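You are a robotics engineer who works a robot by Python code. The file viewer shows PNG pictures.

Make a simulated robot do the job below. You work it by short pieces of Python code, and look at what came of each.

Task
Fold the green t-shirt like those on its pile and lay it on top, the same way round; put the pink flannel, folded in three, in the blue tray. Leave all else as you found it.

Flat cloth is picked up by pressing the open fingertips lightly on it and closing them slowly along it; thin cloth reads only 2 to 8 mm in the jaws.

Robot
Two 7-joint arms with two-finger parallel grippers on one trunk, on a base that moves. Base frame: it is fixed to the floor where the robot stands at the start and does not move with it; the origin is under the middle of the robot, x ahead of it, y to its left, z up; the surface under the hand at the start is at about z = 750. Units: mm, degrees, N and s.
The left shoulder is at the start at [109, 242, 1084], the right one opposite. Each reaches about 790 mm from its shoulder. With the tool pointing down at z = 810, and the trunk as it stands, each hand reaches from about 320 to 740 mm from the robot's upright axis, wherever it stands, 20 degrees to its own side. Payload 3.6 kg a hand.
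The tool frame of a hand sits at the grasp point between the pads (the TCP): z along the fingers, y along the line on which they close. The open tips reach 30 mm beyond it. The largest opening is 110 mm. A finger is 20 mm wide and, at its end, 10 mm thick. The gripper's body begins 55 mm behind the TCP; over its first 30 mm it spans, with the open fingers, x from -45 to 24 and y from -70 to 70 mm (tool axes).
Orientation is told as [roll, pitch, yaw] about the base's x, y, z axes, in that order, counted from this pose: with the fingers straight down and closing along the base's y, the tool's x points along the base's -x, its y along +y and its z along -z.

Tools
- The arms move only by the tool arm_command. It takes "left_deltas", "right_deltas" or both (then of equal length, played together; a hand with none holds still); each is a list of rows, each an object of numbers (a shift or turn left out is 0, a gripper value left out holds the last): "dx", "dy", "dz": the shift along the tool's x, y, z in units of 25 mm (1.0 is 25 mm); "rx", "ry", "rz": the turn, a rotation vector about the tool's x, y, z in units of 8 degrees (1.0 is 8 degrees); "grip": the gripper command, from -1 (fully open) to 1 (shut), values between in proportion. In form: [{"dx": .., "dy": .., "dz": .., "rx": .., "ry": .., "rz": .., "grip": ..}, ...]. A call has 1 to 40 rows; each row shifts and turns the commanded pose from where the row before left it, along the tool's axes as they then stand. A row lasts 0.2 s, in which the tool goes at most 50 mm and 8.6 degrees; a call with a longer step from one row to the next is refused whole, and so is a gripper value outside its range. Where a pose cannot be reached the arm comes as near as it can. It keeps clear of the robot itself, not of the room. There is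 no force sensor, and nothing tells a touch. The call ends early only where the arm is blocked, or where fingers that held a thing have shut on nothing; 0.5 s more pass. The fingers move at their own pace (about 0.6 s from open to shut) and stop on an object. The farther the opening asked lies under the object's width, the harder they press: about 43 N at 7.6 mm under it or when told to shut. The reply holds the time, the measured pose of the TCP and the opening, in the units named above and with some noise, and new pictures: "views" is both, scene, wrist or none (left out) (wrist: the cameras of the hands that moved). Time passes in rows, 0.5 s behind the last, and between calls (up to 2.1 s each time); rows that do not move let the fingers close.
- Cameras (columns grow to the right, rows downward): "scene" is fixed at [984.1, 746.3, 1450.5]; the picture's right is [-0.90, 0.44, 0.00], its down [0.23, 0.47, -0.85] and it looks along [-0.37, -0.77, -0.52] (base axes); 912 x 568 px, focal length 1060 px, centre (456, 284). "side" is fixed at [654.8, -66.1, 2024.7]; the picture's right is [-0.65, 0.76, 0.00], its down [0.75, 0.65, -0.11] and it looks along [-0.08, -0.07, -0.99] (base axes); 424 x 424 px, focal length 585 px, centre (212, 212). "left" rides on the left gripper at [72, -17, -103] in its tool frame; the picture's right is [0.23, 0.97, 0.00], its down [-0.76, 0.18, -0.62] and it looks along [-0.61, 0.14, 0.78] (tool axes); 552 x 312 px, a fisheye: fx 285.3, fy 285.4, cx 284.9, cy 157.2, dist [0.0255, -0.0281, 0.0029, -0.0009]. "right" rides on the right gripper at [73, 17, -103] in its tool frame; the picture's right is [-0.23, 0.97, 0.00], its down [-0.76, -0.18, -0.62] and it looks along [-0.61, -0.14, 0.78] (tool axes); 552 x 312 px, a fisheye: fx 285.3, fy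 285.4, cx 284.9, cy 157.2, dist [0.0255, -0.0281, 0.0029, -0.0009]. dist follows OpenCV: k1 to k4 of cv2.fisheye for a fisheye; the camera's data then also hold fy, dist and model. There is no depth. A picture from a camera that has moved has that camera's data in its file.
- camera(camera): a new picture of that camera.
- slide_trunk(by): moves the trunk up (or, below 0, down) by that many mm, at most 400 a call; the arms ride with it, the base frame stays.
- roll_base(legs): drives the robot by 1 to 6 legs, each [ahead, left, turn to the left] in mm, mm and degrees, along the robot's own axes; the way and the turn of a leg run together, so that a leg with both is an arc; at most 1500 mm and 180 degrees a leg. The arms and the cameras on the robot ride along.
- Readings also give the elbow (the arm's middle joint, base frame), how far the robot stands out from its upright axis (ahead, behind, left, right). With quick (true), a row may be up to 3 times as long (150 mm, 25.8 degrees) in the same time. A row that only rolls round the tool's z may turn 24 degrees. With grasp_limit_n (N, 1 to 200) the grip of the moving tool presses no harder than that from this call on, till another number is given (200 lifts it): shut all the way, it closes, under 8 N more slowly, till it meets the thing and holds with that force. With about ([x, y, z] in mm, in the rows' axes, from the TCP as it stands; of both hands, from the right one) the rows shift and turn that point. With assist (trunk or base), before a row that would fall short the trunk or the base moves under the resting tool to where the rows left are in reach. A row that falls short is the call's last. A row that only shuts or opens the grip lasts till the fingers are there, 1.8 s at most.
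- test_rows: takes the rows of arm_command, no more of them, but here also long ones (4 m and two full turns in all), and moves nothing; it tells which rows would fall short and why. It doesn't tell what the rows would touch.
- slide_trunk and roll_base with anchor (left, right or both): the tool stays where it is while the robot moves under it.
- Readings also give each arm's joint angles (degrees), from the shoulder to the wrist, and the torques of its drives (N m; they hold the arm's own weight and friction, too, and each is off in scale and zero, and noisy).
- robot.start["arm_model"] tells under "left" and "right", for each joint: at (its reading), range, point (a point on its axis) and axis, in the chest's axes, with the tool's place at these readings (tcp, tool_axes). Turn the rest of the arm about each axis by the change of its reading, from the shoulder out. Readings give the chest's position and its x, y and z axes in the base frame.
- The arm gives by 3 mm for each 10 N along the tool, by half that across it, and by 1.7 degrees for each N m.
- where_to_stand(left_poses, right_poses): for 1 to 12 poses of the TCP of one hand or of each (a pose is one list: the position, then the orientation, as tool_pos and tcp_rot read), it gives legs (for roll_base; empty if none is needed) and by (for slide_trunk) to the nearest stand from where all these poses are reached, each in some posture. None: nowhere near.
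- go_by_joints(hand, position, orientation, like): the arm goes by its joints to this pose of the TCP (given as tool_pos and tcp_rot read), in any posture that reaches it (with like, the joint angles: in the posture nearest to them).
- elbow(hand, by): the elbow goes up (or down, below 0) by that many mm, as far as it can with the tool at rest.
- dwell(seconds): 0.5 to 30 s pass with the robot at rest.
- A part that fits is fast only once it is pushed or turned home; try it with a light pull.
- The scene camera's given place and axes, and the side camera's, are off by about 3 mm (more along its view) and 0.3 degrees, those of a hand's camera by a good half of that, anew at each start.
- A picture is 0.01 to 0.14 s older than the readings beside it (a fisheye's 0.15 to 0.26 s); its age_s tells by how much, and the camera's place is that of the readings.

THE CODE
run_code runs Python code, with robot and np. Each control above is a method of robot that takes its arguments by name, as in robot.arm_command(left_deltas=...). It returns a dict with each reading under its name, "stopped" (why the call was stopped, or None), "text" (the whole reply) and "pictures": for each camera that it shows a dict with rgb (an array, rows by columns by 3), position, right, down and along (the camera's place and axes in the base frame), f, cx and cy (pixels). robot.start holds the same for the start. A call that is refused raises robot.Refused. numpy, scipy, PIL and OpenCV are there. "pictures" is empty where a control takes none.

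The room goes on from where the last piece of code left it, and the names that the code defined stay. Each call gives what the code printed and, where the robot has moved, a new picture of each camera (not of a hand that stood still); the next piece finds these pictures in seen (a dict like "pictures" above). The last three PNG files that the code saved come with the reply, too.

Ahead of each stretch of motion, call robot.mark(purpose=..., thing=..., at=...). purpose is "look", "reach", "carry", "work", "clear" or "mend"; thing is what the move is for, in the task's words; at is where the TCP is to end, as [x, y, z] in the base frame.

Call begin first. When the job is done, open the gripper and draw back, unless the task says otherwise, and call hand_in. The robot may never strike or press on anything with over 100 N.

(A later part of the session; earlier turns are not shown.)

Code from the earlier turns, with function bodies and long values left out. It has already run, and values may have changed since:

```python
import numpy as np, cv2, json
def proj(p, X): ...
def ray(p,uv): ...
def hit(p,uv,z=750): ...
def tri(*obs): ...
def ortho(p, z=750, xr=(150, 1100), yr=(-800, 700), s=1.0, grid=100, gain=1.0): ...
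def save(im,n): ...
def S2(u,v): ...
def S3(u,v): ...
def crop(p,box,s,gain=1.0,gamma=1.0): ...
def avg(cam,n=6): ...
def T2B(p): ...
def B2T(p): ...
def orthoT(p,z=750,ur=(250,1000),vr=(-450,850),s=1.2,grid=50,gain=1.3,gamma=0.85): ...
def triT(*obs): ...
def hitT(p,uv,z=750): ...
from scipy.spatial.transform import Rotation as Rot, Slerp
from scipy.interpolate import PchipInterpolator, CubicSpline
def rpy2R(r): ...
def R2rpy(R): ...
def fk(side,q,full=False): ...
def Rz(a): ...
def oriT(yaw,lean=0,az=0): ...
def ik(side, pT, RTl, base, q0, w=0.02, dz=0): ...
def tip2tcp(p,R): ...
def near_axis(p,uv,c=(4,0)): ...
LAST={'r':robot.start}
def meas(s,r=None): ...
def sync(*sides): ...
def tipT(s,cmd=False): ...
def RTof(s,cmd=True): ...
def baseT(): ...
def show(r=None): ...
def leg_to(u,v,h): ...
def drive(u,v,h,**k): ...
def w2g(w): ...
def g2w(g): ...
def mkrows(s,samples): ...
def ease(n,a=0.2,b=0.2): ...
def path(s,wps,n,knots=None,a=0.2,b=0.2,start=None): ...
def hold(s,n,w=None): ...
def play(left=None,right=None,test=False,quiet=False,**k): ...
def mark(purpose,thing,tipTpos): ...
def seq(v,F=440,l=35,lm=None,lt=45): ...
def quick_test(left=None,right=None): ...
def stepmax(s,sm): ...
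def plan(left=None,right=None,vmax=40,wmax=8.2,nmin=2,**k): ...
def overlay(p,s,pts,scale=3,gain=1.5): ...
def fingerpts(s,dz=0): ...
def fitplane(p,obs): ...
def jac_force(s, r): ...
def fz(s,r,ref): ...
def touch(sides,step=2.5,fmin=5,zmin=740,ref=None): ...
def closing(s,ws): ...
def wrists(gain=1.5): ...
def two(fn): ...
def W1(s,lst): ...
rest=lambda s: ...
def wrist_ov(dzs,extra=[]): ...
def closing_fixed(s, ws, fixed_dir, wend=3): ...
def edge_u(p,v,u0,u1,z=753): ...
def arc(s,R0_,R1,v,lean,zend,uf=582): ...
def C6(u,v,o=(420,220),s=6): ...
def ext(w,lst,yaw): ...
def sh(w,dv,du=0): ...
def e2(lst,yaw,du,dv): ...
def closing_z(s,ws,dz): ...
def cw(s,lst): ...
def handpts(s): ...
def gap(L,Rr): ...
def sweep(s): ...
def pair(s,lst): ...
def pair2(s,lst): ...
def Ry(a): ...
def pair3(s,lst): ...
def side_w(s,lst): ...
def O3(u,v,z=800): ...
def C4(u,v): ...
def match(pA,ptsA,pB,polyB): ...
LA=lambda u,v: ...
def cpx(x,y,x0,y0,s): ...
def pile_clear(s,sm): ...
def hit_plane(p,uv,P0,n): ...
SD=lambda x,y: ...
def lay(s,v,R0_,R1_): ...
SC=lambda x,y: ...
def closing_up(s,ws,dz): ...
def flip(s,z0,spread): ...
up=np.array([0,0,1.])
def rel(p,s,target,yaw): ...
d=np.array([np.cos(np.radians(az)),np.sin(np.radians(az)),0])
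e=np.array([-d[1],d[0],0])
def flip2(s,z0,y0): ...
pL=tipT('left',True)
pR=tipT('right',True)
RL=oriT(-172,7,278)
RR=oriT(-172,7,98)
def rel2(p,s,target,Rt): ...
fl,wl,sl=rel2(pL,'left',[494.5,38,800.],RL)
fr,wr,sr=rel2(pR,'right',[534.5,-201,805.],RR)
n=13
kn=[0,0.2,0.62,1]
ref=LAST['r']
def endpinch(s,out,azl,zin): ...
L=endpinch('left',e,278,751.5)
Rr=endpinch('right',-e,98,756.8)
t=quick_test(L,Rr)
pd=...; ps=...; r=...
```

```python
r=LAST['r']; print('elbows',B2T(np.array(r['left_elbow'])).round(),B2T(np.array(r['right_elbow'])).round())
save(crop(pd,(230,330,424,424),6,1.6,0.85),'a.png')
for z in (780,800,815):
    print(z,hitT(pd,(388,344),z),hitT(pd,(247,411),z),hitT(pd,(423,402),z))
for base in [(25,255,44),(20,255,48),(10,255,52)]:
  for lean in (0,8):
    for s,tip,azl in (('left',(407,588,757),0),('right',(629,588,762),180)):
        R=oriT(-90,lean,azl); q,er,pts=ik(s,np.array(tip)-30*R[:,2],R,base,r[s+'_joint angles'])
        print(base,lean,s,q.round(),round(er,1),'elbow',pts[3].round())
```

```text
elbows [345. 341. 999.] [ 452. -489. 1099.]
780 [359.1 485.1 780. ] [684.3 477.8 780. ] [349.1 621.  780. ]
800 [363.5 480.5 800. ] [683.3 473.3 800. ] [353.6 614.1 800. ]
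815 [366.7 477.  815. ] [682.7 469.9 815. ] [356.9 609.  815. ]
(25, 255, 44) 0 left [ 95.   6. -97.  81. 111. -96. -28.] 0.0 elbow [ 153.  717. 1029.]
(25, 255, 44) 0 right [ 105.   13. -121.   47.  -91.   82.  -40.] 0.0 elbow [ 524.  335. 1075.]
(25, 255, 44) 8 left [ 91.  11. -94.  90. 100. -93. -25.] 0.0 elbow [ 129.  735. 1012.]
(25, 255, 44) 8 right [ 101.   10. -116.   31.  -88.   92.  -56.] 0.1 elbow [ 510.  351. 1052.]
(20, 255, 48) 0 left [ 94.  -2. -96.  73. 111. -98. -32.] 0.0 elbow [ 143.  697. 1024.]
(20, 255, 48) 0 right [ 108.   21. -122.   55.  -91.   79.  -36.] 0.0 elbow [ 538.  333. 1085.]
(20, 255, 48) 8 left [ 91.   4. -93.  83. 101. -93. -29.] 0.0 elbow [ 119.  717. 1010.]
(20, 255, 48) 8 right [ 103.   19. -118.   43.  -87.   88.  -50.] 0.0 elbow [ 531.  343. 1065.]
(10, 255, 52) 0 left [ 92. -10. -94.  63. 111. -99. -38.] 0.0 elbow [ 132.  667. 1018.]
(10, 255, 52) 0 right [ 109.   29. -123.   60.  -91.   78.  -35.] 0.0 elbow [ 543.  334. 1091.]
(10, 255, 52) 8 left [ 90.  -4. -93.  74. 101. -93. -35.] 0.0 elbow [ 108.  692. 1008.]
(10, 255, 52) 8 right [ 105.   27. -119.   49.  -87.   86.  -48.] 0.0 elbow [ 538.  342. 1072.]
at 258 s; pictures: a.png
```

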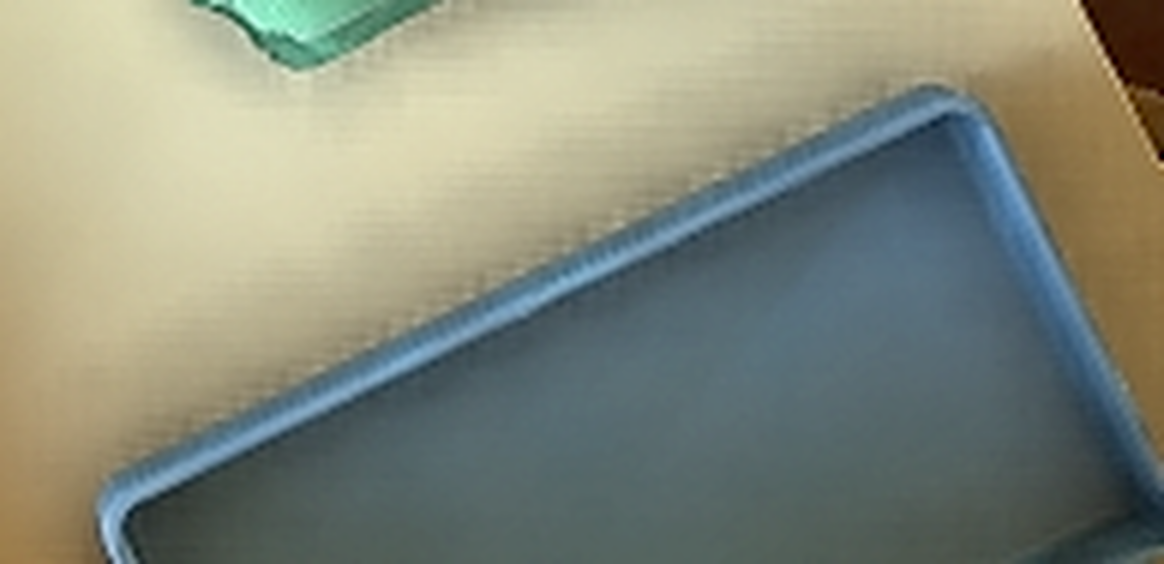

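```python
cL=tipT('left',True); cR=tipT('right',True)
mid0=(cL+cR)/2; dv=cL-cR; sep=np.linalg.norm(dv[:2]); dir0=np.degrees(np.arctan2(dv[1],dv[0])); print(mid0,sep,dir0)
def strip(mid,z,dirn,lean,sep,dyaw=0):
    ee=np.array([np.cos(np.radians(dirn)),np.sin(np.radians(dirn)),0]); m=np.array([mid[0],mid[1],z],float)
    yaw=dirn-270+dyaw
    return ((m+ee*sep/2+[0,0,-2.7],oriT(yaw,lean,dirn+180),None),(m-ee*sep/2+[0,0,2.7],oriT(yaw,lean,dirn),None))
def strip_path(keys,n,knots=None,a=0.25,b=0.25):
    K=np.array(keys,float)
    if knots is None: knots=np.r_[0,np.cumsum(np.linalg.norm(np.diff(K[:,:3],axis=0),axis=1))]
    knots=np.array(knots,float)/knots[-1]; ts=np.clip(ease(n,a,b),0,1)
    V=PchipInterpolator(knots,K)(ts); out=[strip(v[:2],v[2],v[3],v[4],v[5],v[6]) for v in V]
    return [o[0] for o in out],[o[1] for o in out]
keys=[(mid0[0],mid0[1],mid0[2],dir0,15,sep,98-dir0),(517,-80,800,dir0+1,14,sep,98-dir0),(562,-160,902,116,8,sep,0)]
L,Rr=strip_path(keys,11,a=0.4,b=0.3)
t=quick_test(L,Rr); print(stepmax('left',L),stepmax('right',Rr),t[:300],gap(L,Rr))
if t.startswith('every'):
    mark('carry','pink flannel',Rr[-1][0])
    r=play(L,Rr)
    print('elbows',B2T(np.array(r['left_elbow'])).round(),B2T(np.array(r['right_elbow'])).round())
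    ps=avg('scene',6); pd=avg('side',4)
    save(crop(ps,(330,20,600,300),3.5,1.2,0.9),'a.png')
    save(wrists(1.1),'b.png')
```

```text
[513.5        -75.75       752.46767621] 223.9098987721727 99.86449353872001
(np.float64(26.696145613259414), np.float64(3.8230150684936888)) (np.float64(27.582585025664052), np.float64(3.8230150684936897)) every row is in reach [136, 135, 134, 132, 129, 126, 122, 118, 114, 112, 111]
t 260.8 stopped None base (np.float64(44.1), np.float64(-131.9), np.float64(1.1)) chest [75.0, -175.5, 1088.1]
  left tip [513.1 -60.9 899.8] cmd [512.9 -59.4 899.3] rpyT [ 7.900e+00  1.000e-01 -1.538e+02] open 13.5 q [ 109   30  -89  114  124 -101  -40] tau [15.52, 1.13, 6.35, 0.88, -0.25, -0.02, -0.1]
  right tip [ 610.1 -261.5  905. ] cmd [ 611.1 -260.6  904.7] rpyT [  -8.3    0.  -154.2] open 13.5 q [ 127   29 -117   88  -86   86    0] tau [13.77, -0.47, 7.41, -1.98, -0.23, -0.02, 0.08]
elbows [ 433.  248. 1108.] [ 431. -499. 1182.]
at 261 s; pictures: scene, right, left, side, a.png, b.png
```

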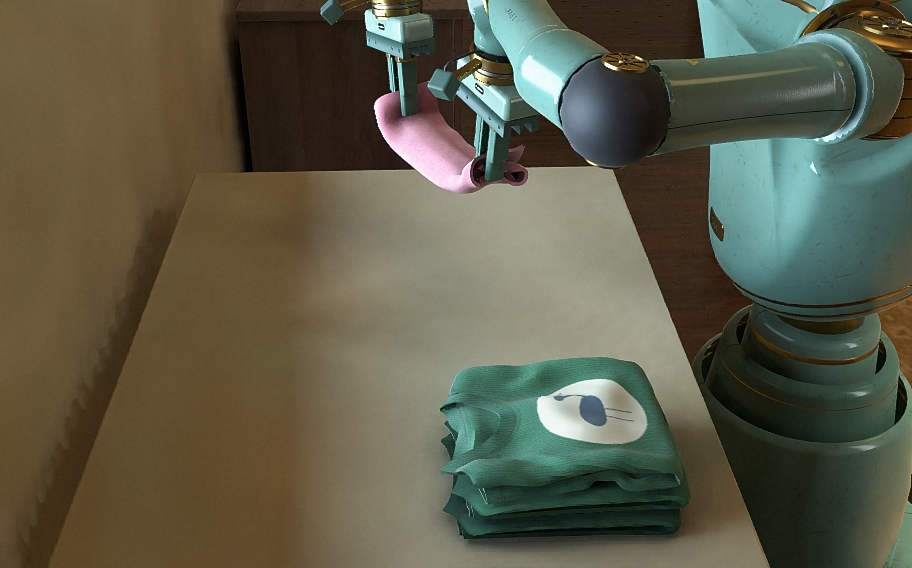

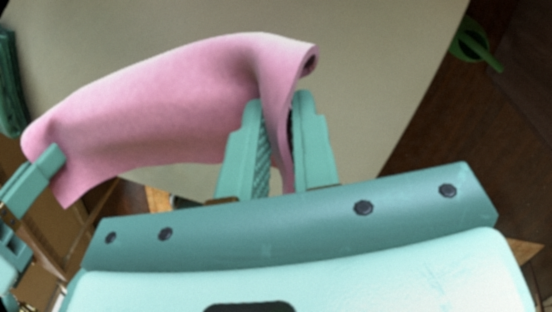

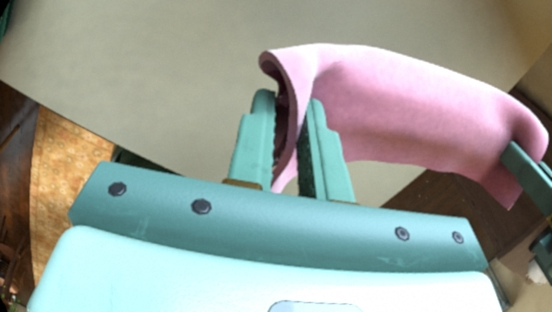

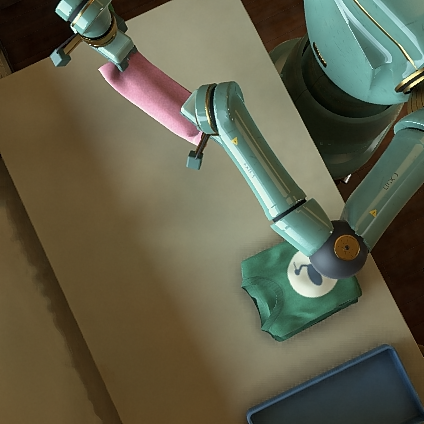

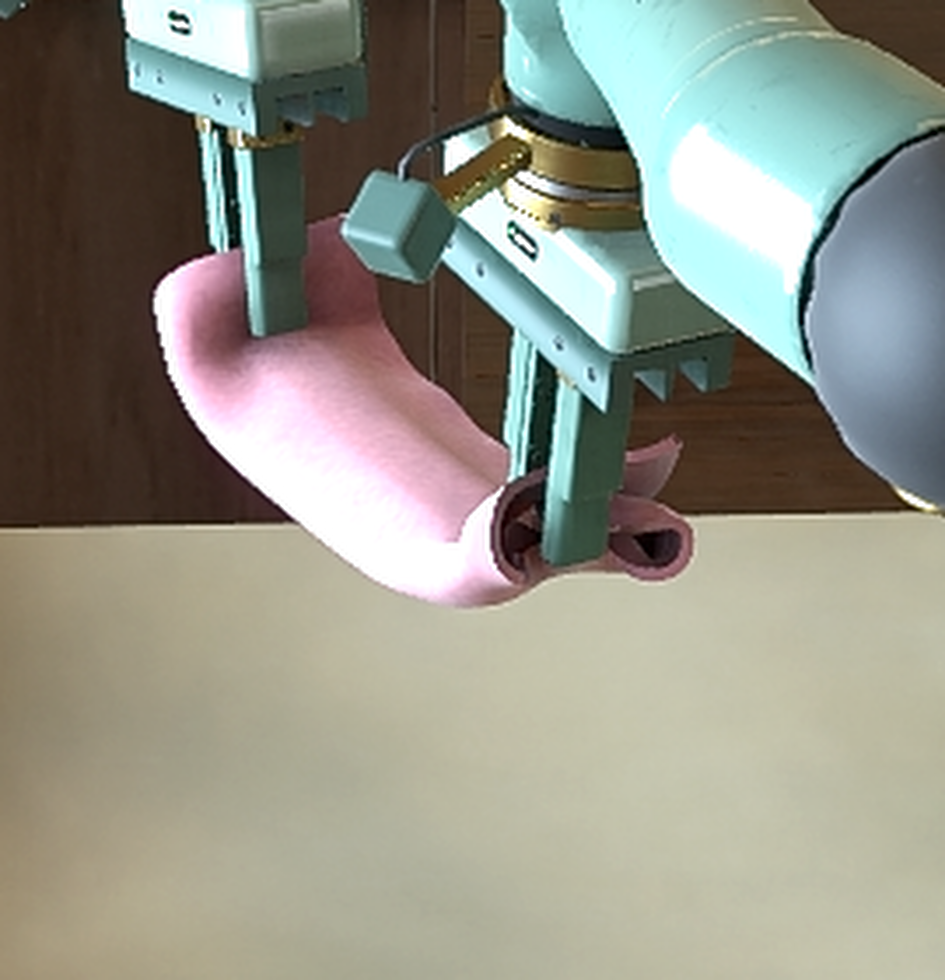

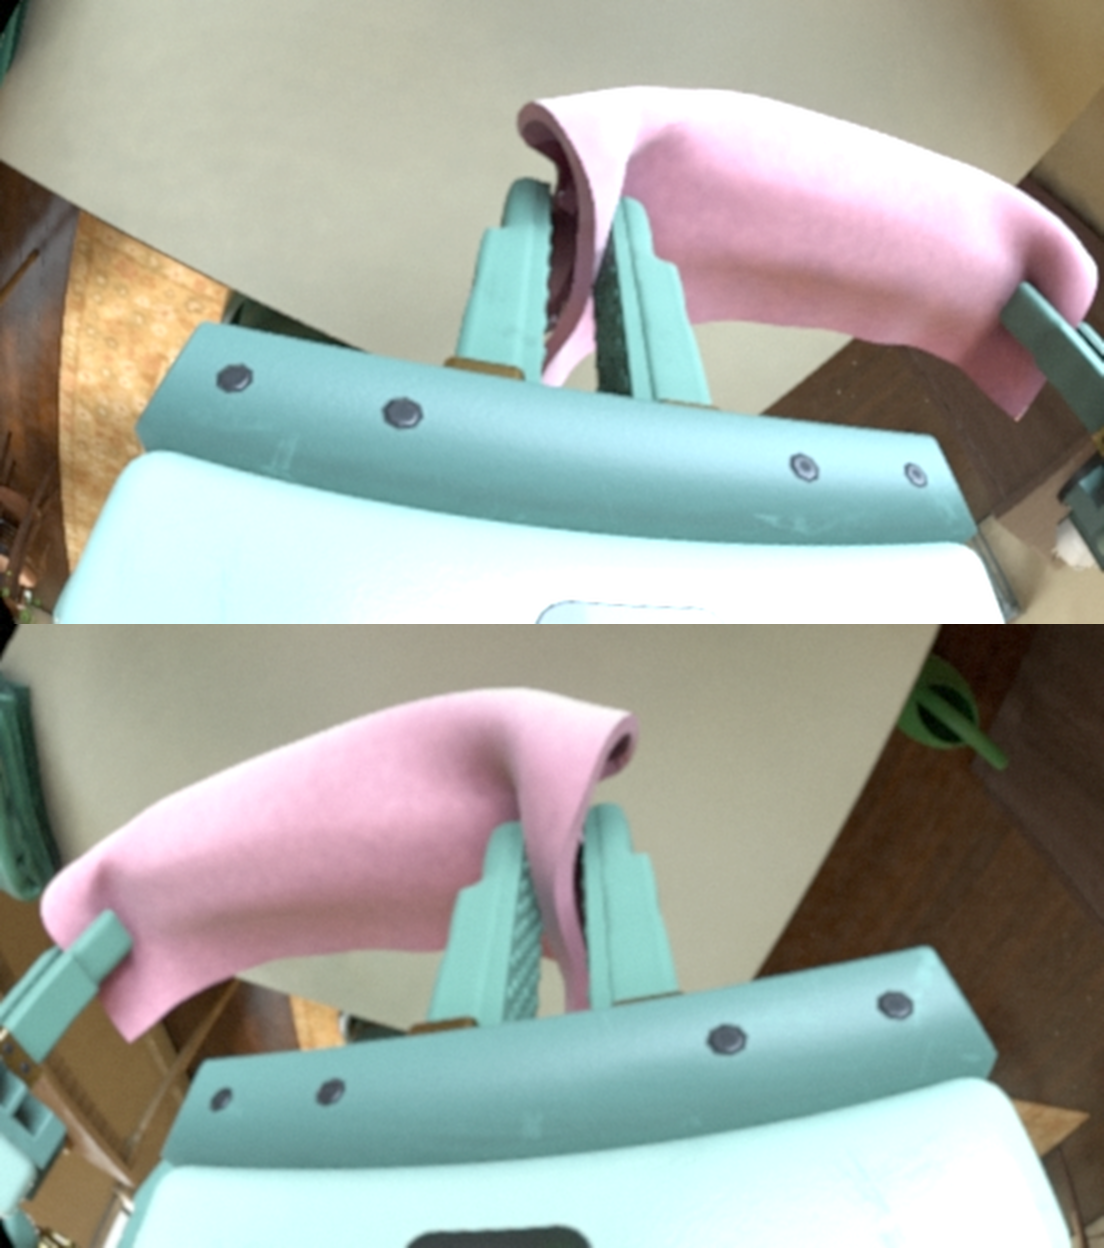

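```python
def legs_T(poses):
    cur=np.array(baseT(),float); out=[]
    for u,v,h in poses:
        dd=(Rz(cur[2]).T@np.array([u-cur[0],v-cur[1],0]))[:2]; dh=h-cur[2]; th=np.radians(dh)
        if abs(th)>1e-4:
            M=np.array([[np.sin(th),-(1-np.cos(th))],[1-np.cos(th),np.sin(th)]])/th; dd=np.linalg.solve(M,dd)
        out.append([float(dd[0]),float(dd[1]),float(dh)]); cur=np.array([u,v,h],float)
    return out
print(triT((ps,cpx(300,520,330,20,3.5)),(pd,(135,108))), triT((ps,cpx(400,590,330,20,3.5)),(pd,(170,131))))
lg=legs_T([(24,60,23.5),(20,252,46)]); print(lg)
mark('carry','pink flannel',[530,570,905])
r=robot.roll_base(legs=lg); LAST['r']=r; sync(); show()
print('elbows',B2T(np.array(r['left_elbow'])).round(),B2T(np.array(r['right_elbow'])).round())
pd=avg('side',4); pl=avg('left',3); pr=avg('right',3)
save(np.vstack([crop(pl,(0,0,552,312),2,1.3,0.8),crop(pr,(0,0,552,312),2,1.3,0.8)]),'b.png')
save(crop(pd,(200,250,424,424),5,1.4,0.85),'a.png')
```

```text
(array([ 611.1, -179. ,  858.3]), array([8.8, 8.8])) (array([ 572.4, -102.2,  866.6]), array([4.2, 4.2]))
[[21.377800470224898, 193.0037614481871, 22.4], [106.83795839737304, 161.06915963207885, 22.5]]
t 264.5 stopped None base (np.float64(29.4), np.float64(242.9), np.float64(46.1)) chest [204.9, 251.2, 1088.0]
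  left tip [303.3 627.1 899.7] cmd [303.3 627.1 899.7] rpyT [ 8.300e+00  1.000e-01 -1.088e+02] open 8.6 q [ 109   31  -89  114  124 -101  -40] tau [15.83, 1.49, 5.59, 0.81, 0.02, -0.22, -0.02]
  right tip [513.1 555.7 904.6] cmd [513.1 555.7 904.6] rpyT [-8.300e+00  1.000e-01 -1.087e+02] open 8.6 q [ 127   29 -117   88  -87   86    0] tau [13.8, 0.08, 6.7, -2.66, -0.57, 0.08, -0.06]
elbows [  27.  788. 1107.] [ 556.  261. 1182.]
at 264 s; pictures: scene, right, left, side, b.png, a.png
```

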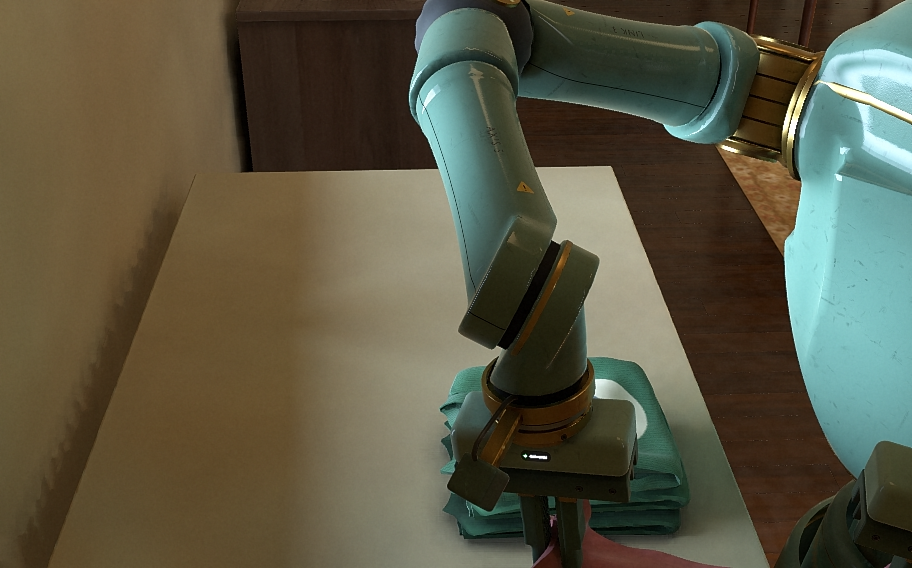

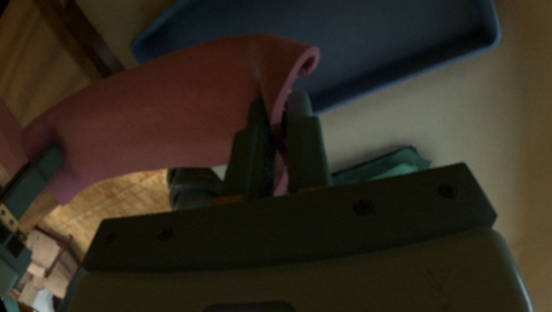

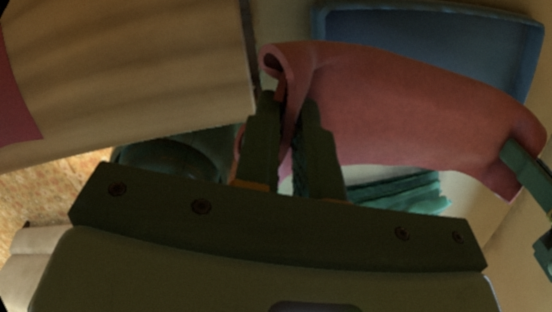

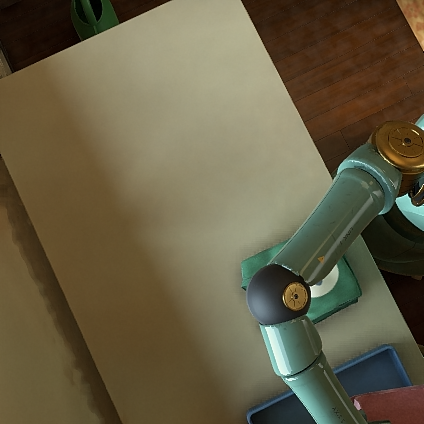

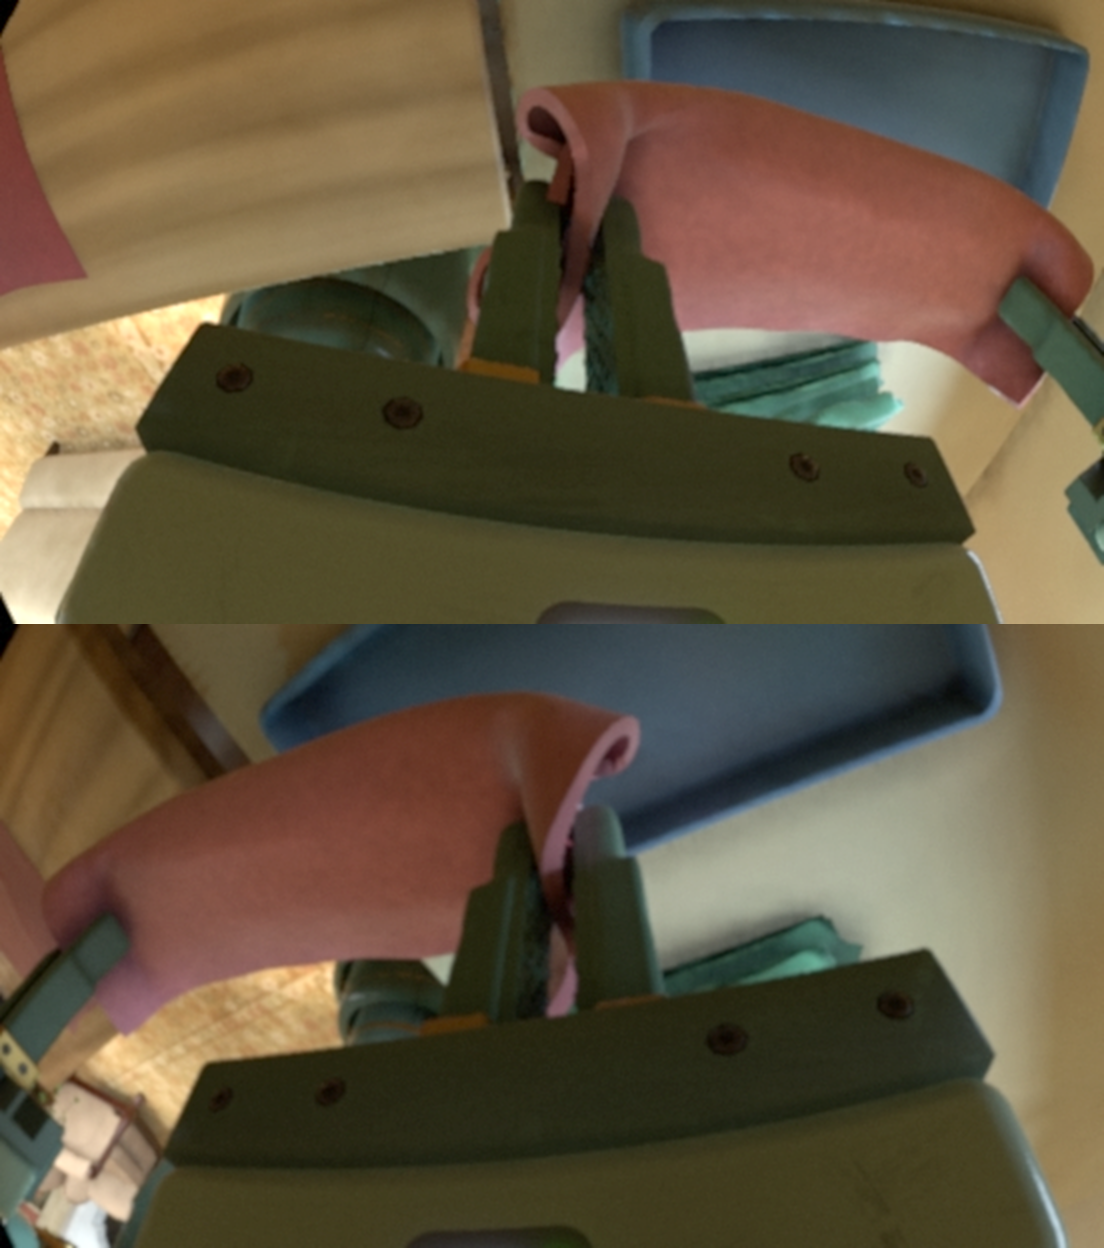

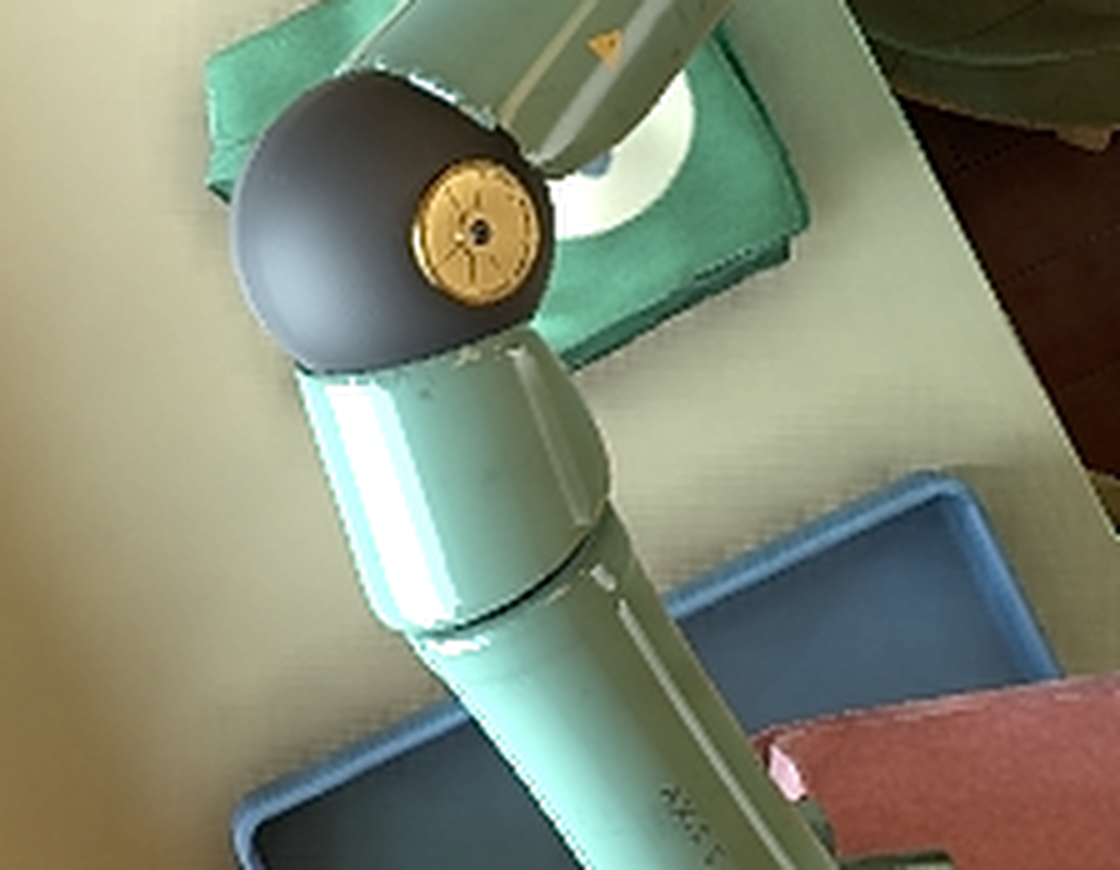

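```python
print('far right',triT((pr,(498,43)),(pd,(247,413))))
print('near left',triT((pl,(312,5)),(pr,(131,45))))
im1=crop(pl,(290,0,552,130),4,2.2,0.8); im2=crop(pr,(110,0,520,130),3,2.2,0.8)
save(im1,'a.png'); save(im2,'b.png')
o=[orthoT(p,z,(280,760),(420,720),1.7,gain=2.0) for p,z in ((pl,775),(pr,775),(pd,775))]
save(np.hstack(o),'c.png')
```

```text
far right (array([686.8, 481.3, 782.8]), array([1., 1.]))
near left (array([349.7, 655.9, 772.4]), array([0.2, 0.2]))
at 264 s; pictures: a.png, b.png, c.png
```

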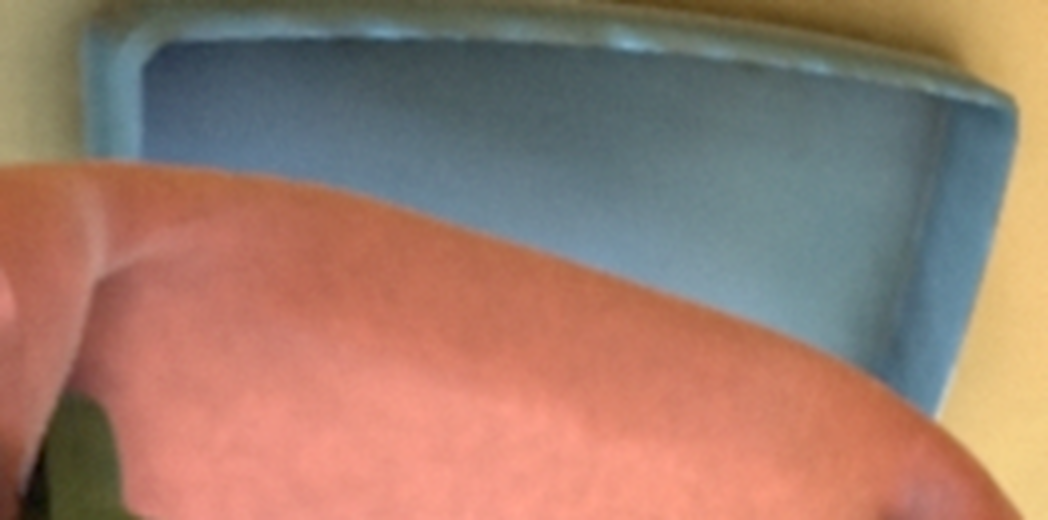

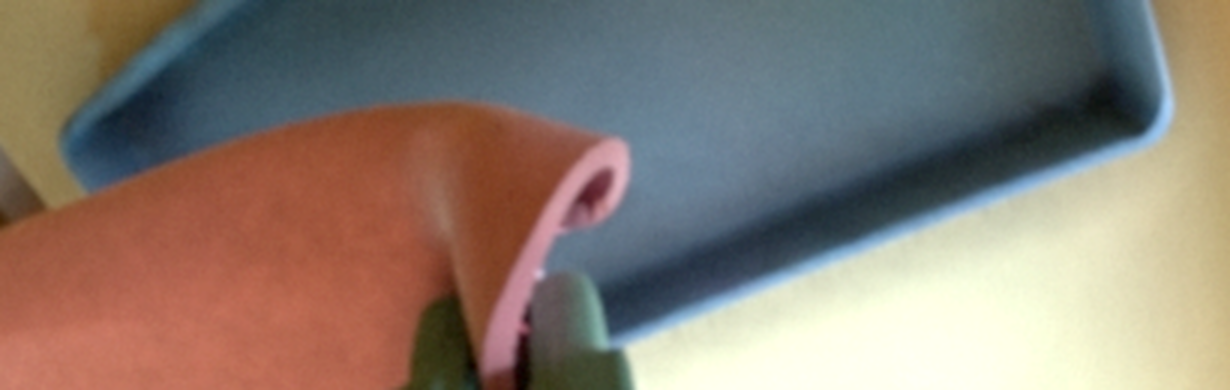

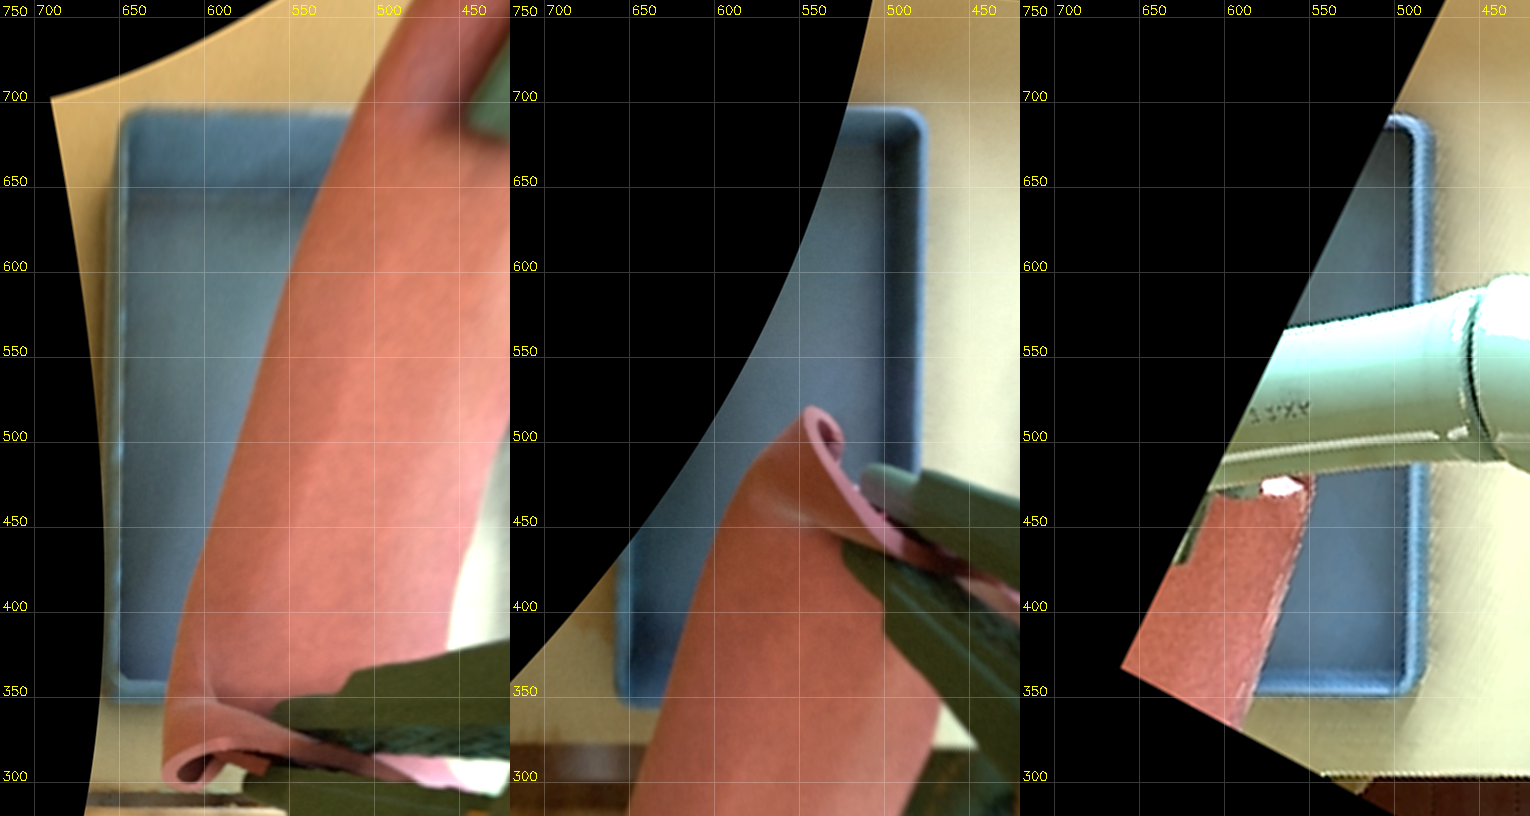

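```python
cL=tipT('left',True); cR=tipT('right',True)
mid0=(cL+cR)/2; dv=cL-cR; sep1=np.linalg.norm(dv[:2]); dir0=np.degrees(np.arctan2(dv[1],dv[0])); print(mid0,sep1,dir0)
keys=[(mid0[0],mid0[1],mid0[2],dir0,8,sep1,0),(490,580,884,174,7,222.5,0),(520,574,845,179,6,223,0),(521,573,812,179,6,223,0)]
L,Rr=strip_path(keys,11,a=0.25,b=0.35)
L2,R2=[(strip((521,567),z,179,6,223)[0]) for z in (790,770,755)],[(strip((521,567),z,179,6,223)[1]) for z in (790,770,755)]
t=quick_test(L+L2,Rr+R2); print(stepmax('left',L),stepmax('right',Rr),t[:300],gap(L,Rr))
if t.startswith('every'):
    mark('carry','pink flannel',[632,565,762])
    r=play(L,Rr)
    print('elbows',B2T(np.array(r['left_elbow'])).round(),B2T(np.array(r['right_elbow'])).round())
    pd=avg('side',4); pl=avg('left',3); pr=avg('right',3)
    save(np.vstack([crop(pl,(0,0,552,312),2,1.5,0.8),crop(pr,(0,0,552,312),2,1.5,0.8)]),'b.png')
    save(crop(pd,(230,320,424,424),6,1.6,0.85),'a.png')
```

```text
[408.20633011 591.42030652 902.16427154] 221.6036534330633 161.1901933254762
(np.float64(23.80570413084473), np.float64(3.1789639473301596)) (np.float64(22.774577056073568), np.float64(3.17896394733016)) every row is in reach [108, 108, 108, 107, 106, 105, 103, 103, 103, 103, 103]
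t 267.0 stopped None base (np.float64(29.4), np.float64(242.9), np.float64(46.1)) chest [204.9, 250.7, 1088.0]
  left tip [410.9 574.8 809.6] cmd [409.5 574.9 809.3] rpyT [  6.2   0.1 -91.1] open 8.6 q [102   6 -96  89 112 -93 -26] tau [17.13, 0.34, 5.61, 1.78, 0.12, -0.14, 0.05]
  right tip [632.1 570.6 814.3] cmd [632.5 571.1 814.7] rpyT [ -6.3  -0.2 -91.1] open 8.6 q [ 112   21 -121   53  -87   89  -44] tau [16.11, 0.73, 5.22, -2.79, -0.59, -0.27, 0.01]
elbows [ 140.  721. 1065.] [ 548.  312. 1108.]
at 267 s; pictures: scene, right, left, side, b.png, a.png
```

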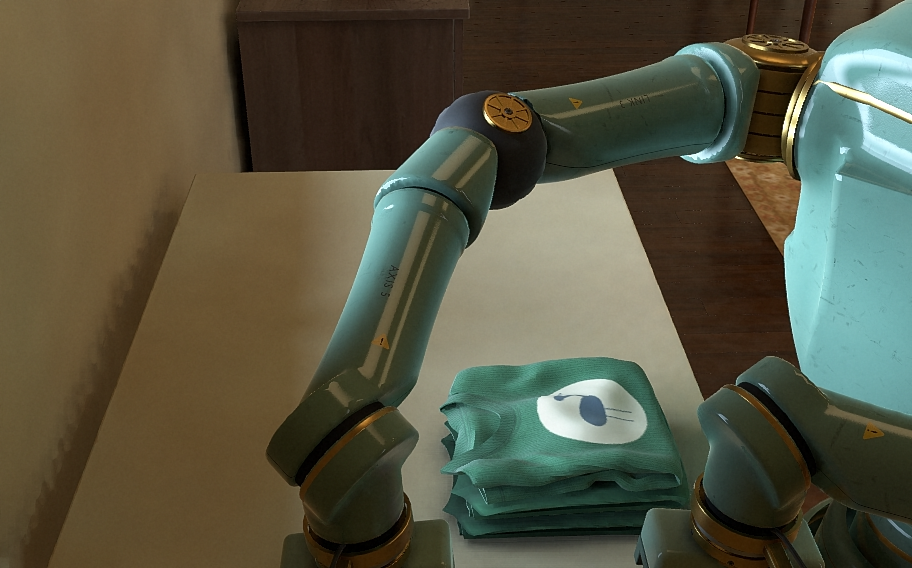

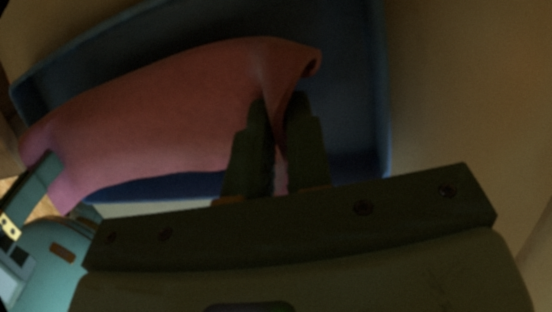

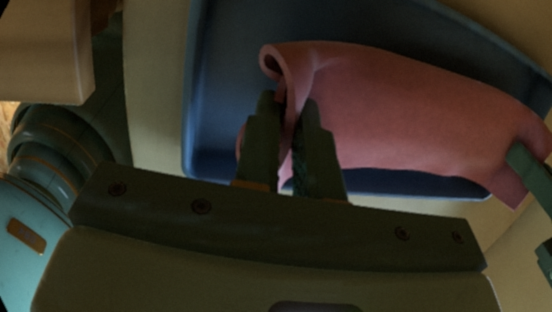

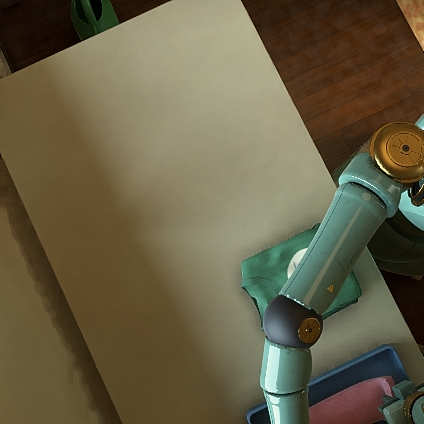

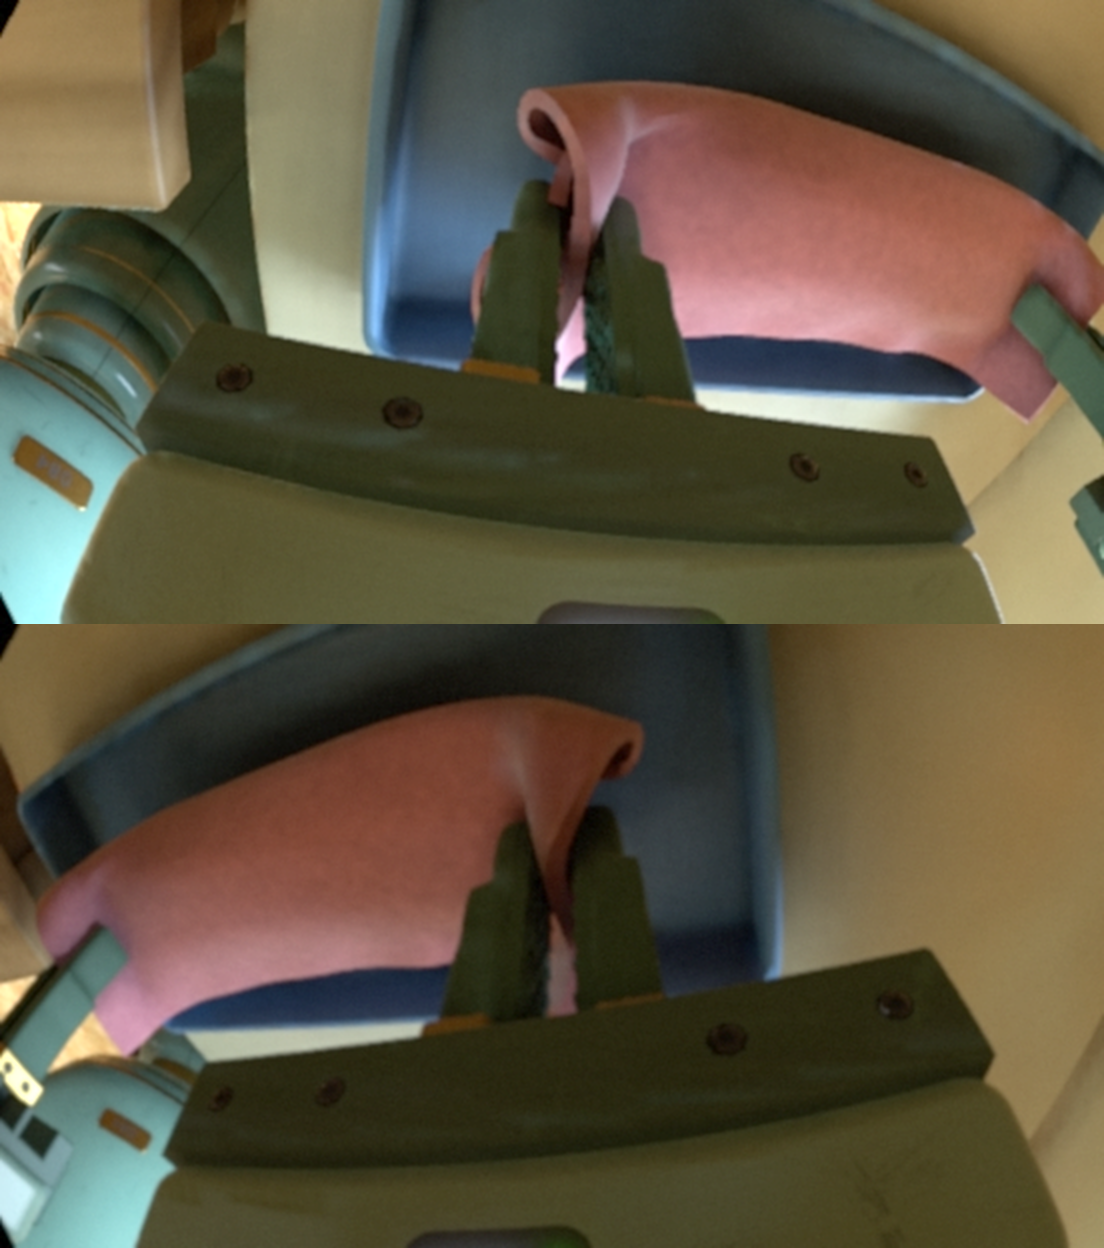

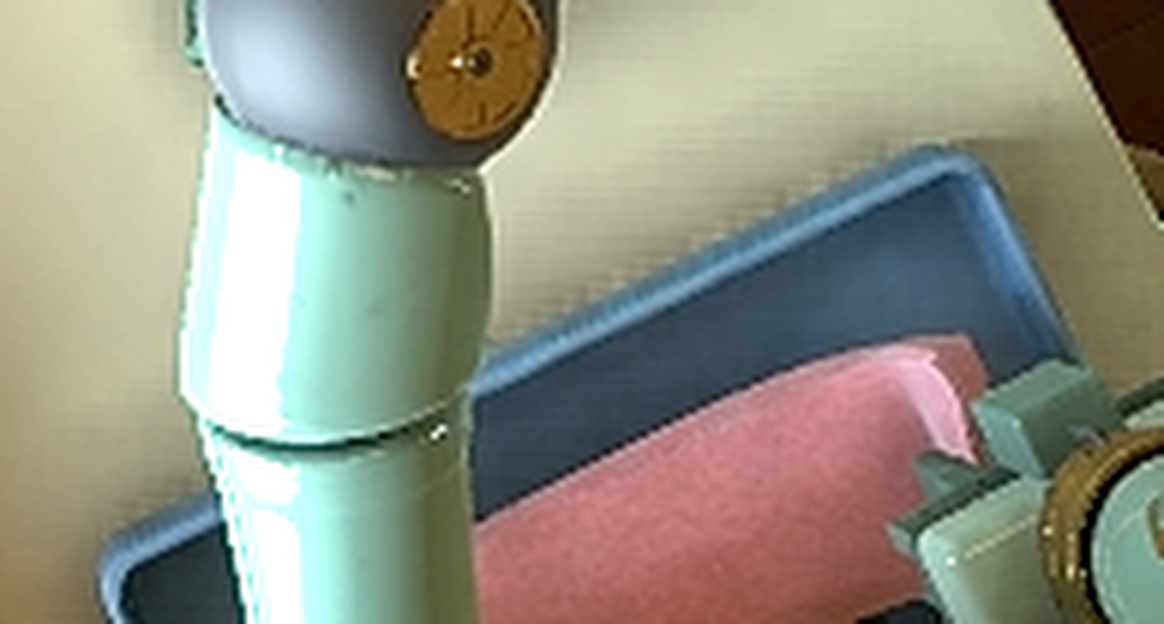

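```python
ref=LAST['r']
keys=[(521,573,812,179,6,223,0),(521,572,792,179,7,223,0),(521,564,761.5,179,10,223,0)]
L,Rr=strip_path(keys,7,a=0.2,b=0.4)
t=quick_test(L,Rr); print(t[:300])
if t.startswith('every'):
    r=play(L,Rr)
    print([round(fz(s,r,ref),1) for s in ('left','right')])
    pd=avg('side',4); pl=avg('left',3); pr=avg('right',3)
    save(np.vstack([crop(pl,(0,0,552,312),2,1.5,0.8),crop(pr,(0,0,552,312),2,1.5,0.8)]),'b.png')
    save(crop(pd,(230,320,424,424),6,1.6,0.85),'a.png')
```

```text
every row is in reach
t 269.0 stopped None base (np.float64(29.3), np.float64(243.0), np.float64(46.1)) chest [203.5, 250.5, 1088.2]
  left tip [409.8 566.6 761.7] cmd [409.5 565.9 758.8] rpyT [ 10.3   0.1 -90.7] open 8.6 q [ 95   8 -98  91  99 -87 -25] tau [14.58, -0.56, 4.01, 2.67, 0.31, 0.06, -0.01]
  right tip [631.8 562.2 767.7] cmd [632.5 562.1 764.2] rpyT [-10.1   0.3 -91.1] open 8.6 q [ 105   21 -119   48  -85   87  -48] tau [12.87, 0.68, 2.42, -1.86, -0.78, -0.32, 0.02]
[5.4, 7.0]
at 269 s; pictures: scene, right, left, side, b.png, a.png
```

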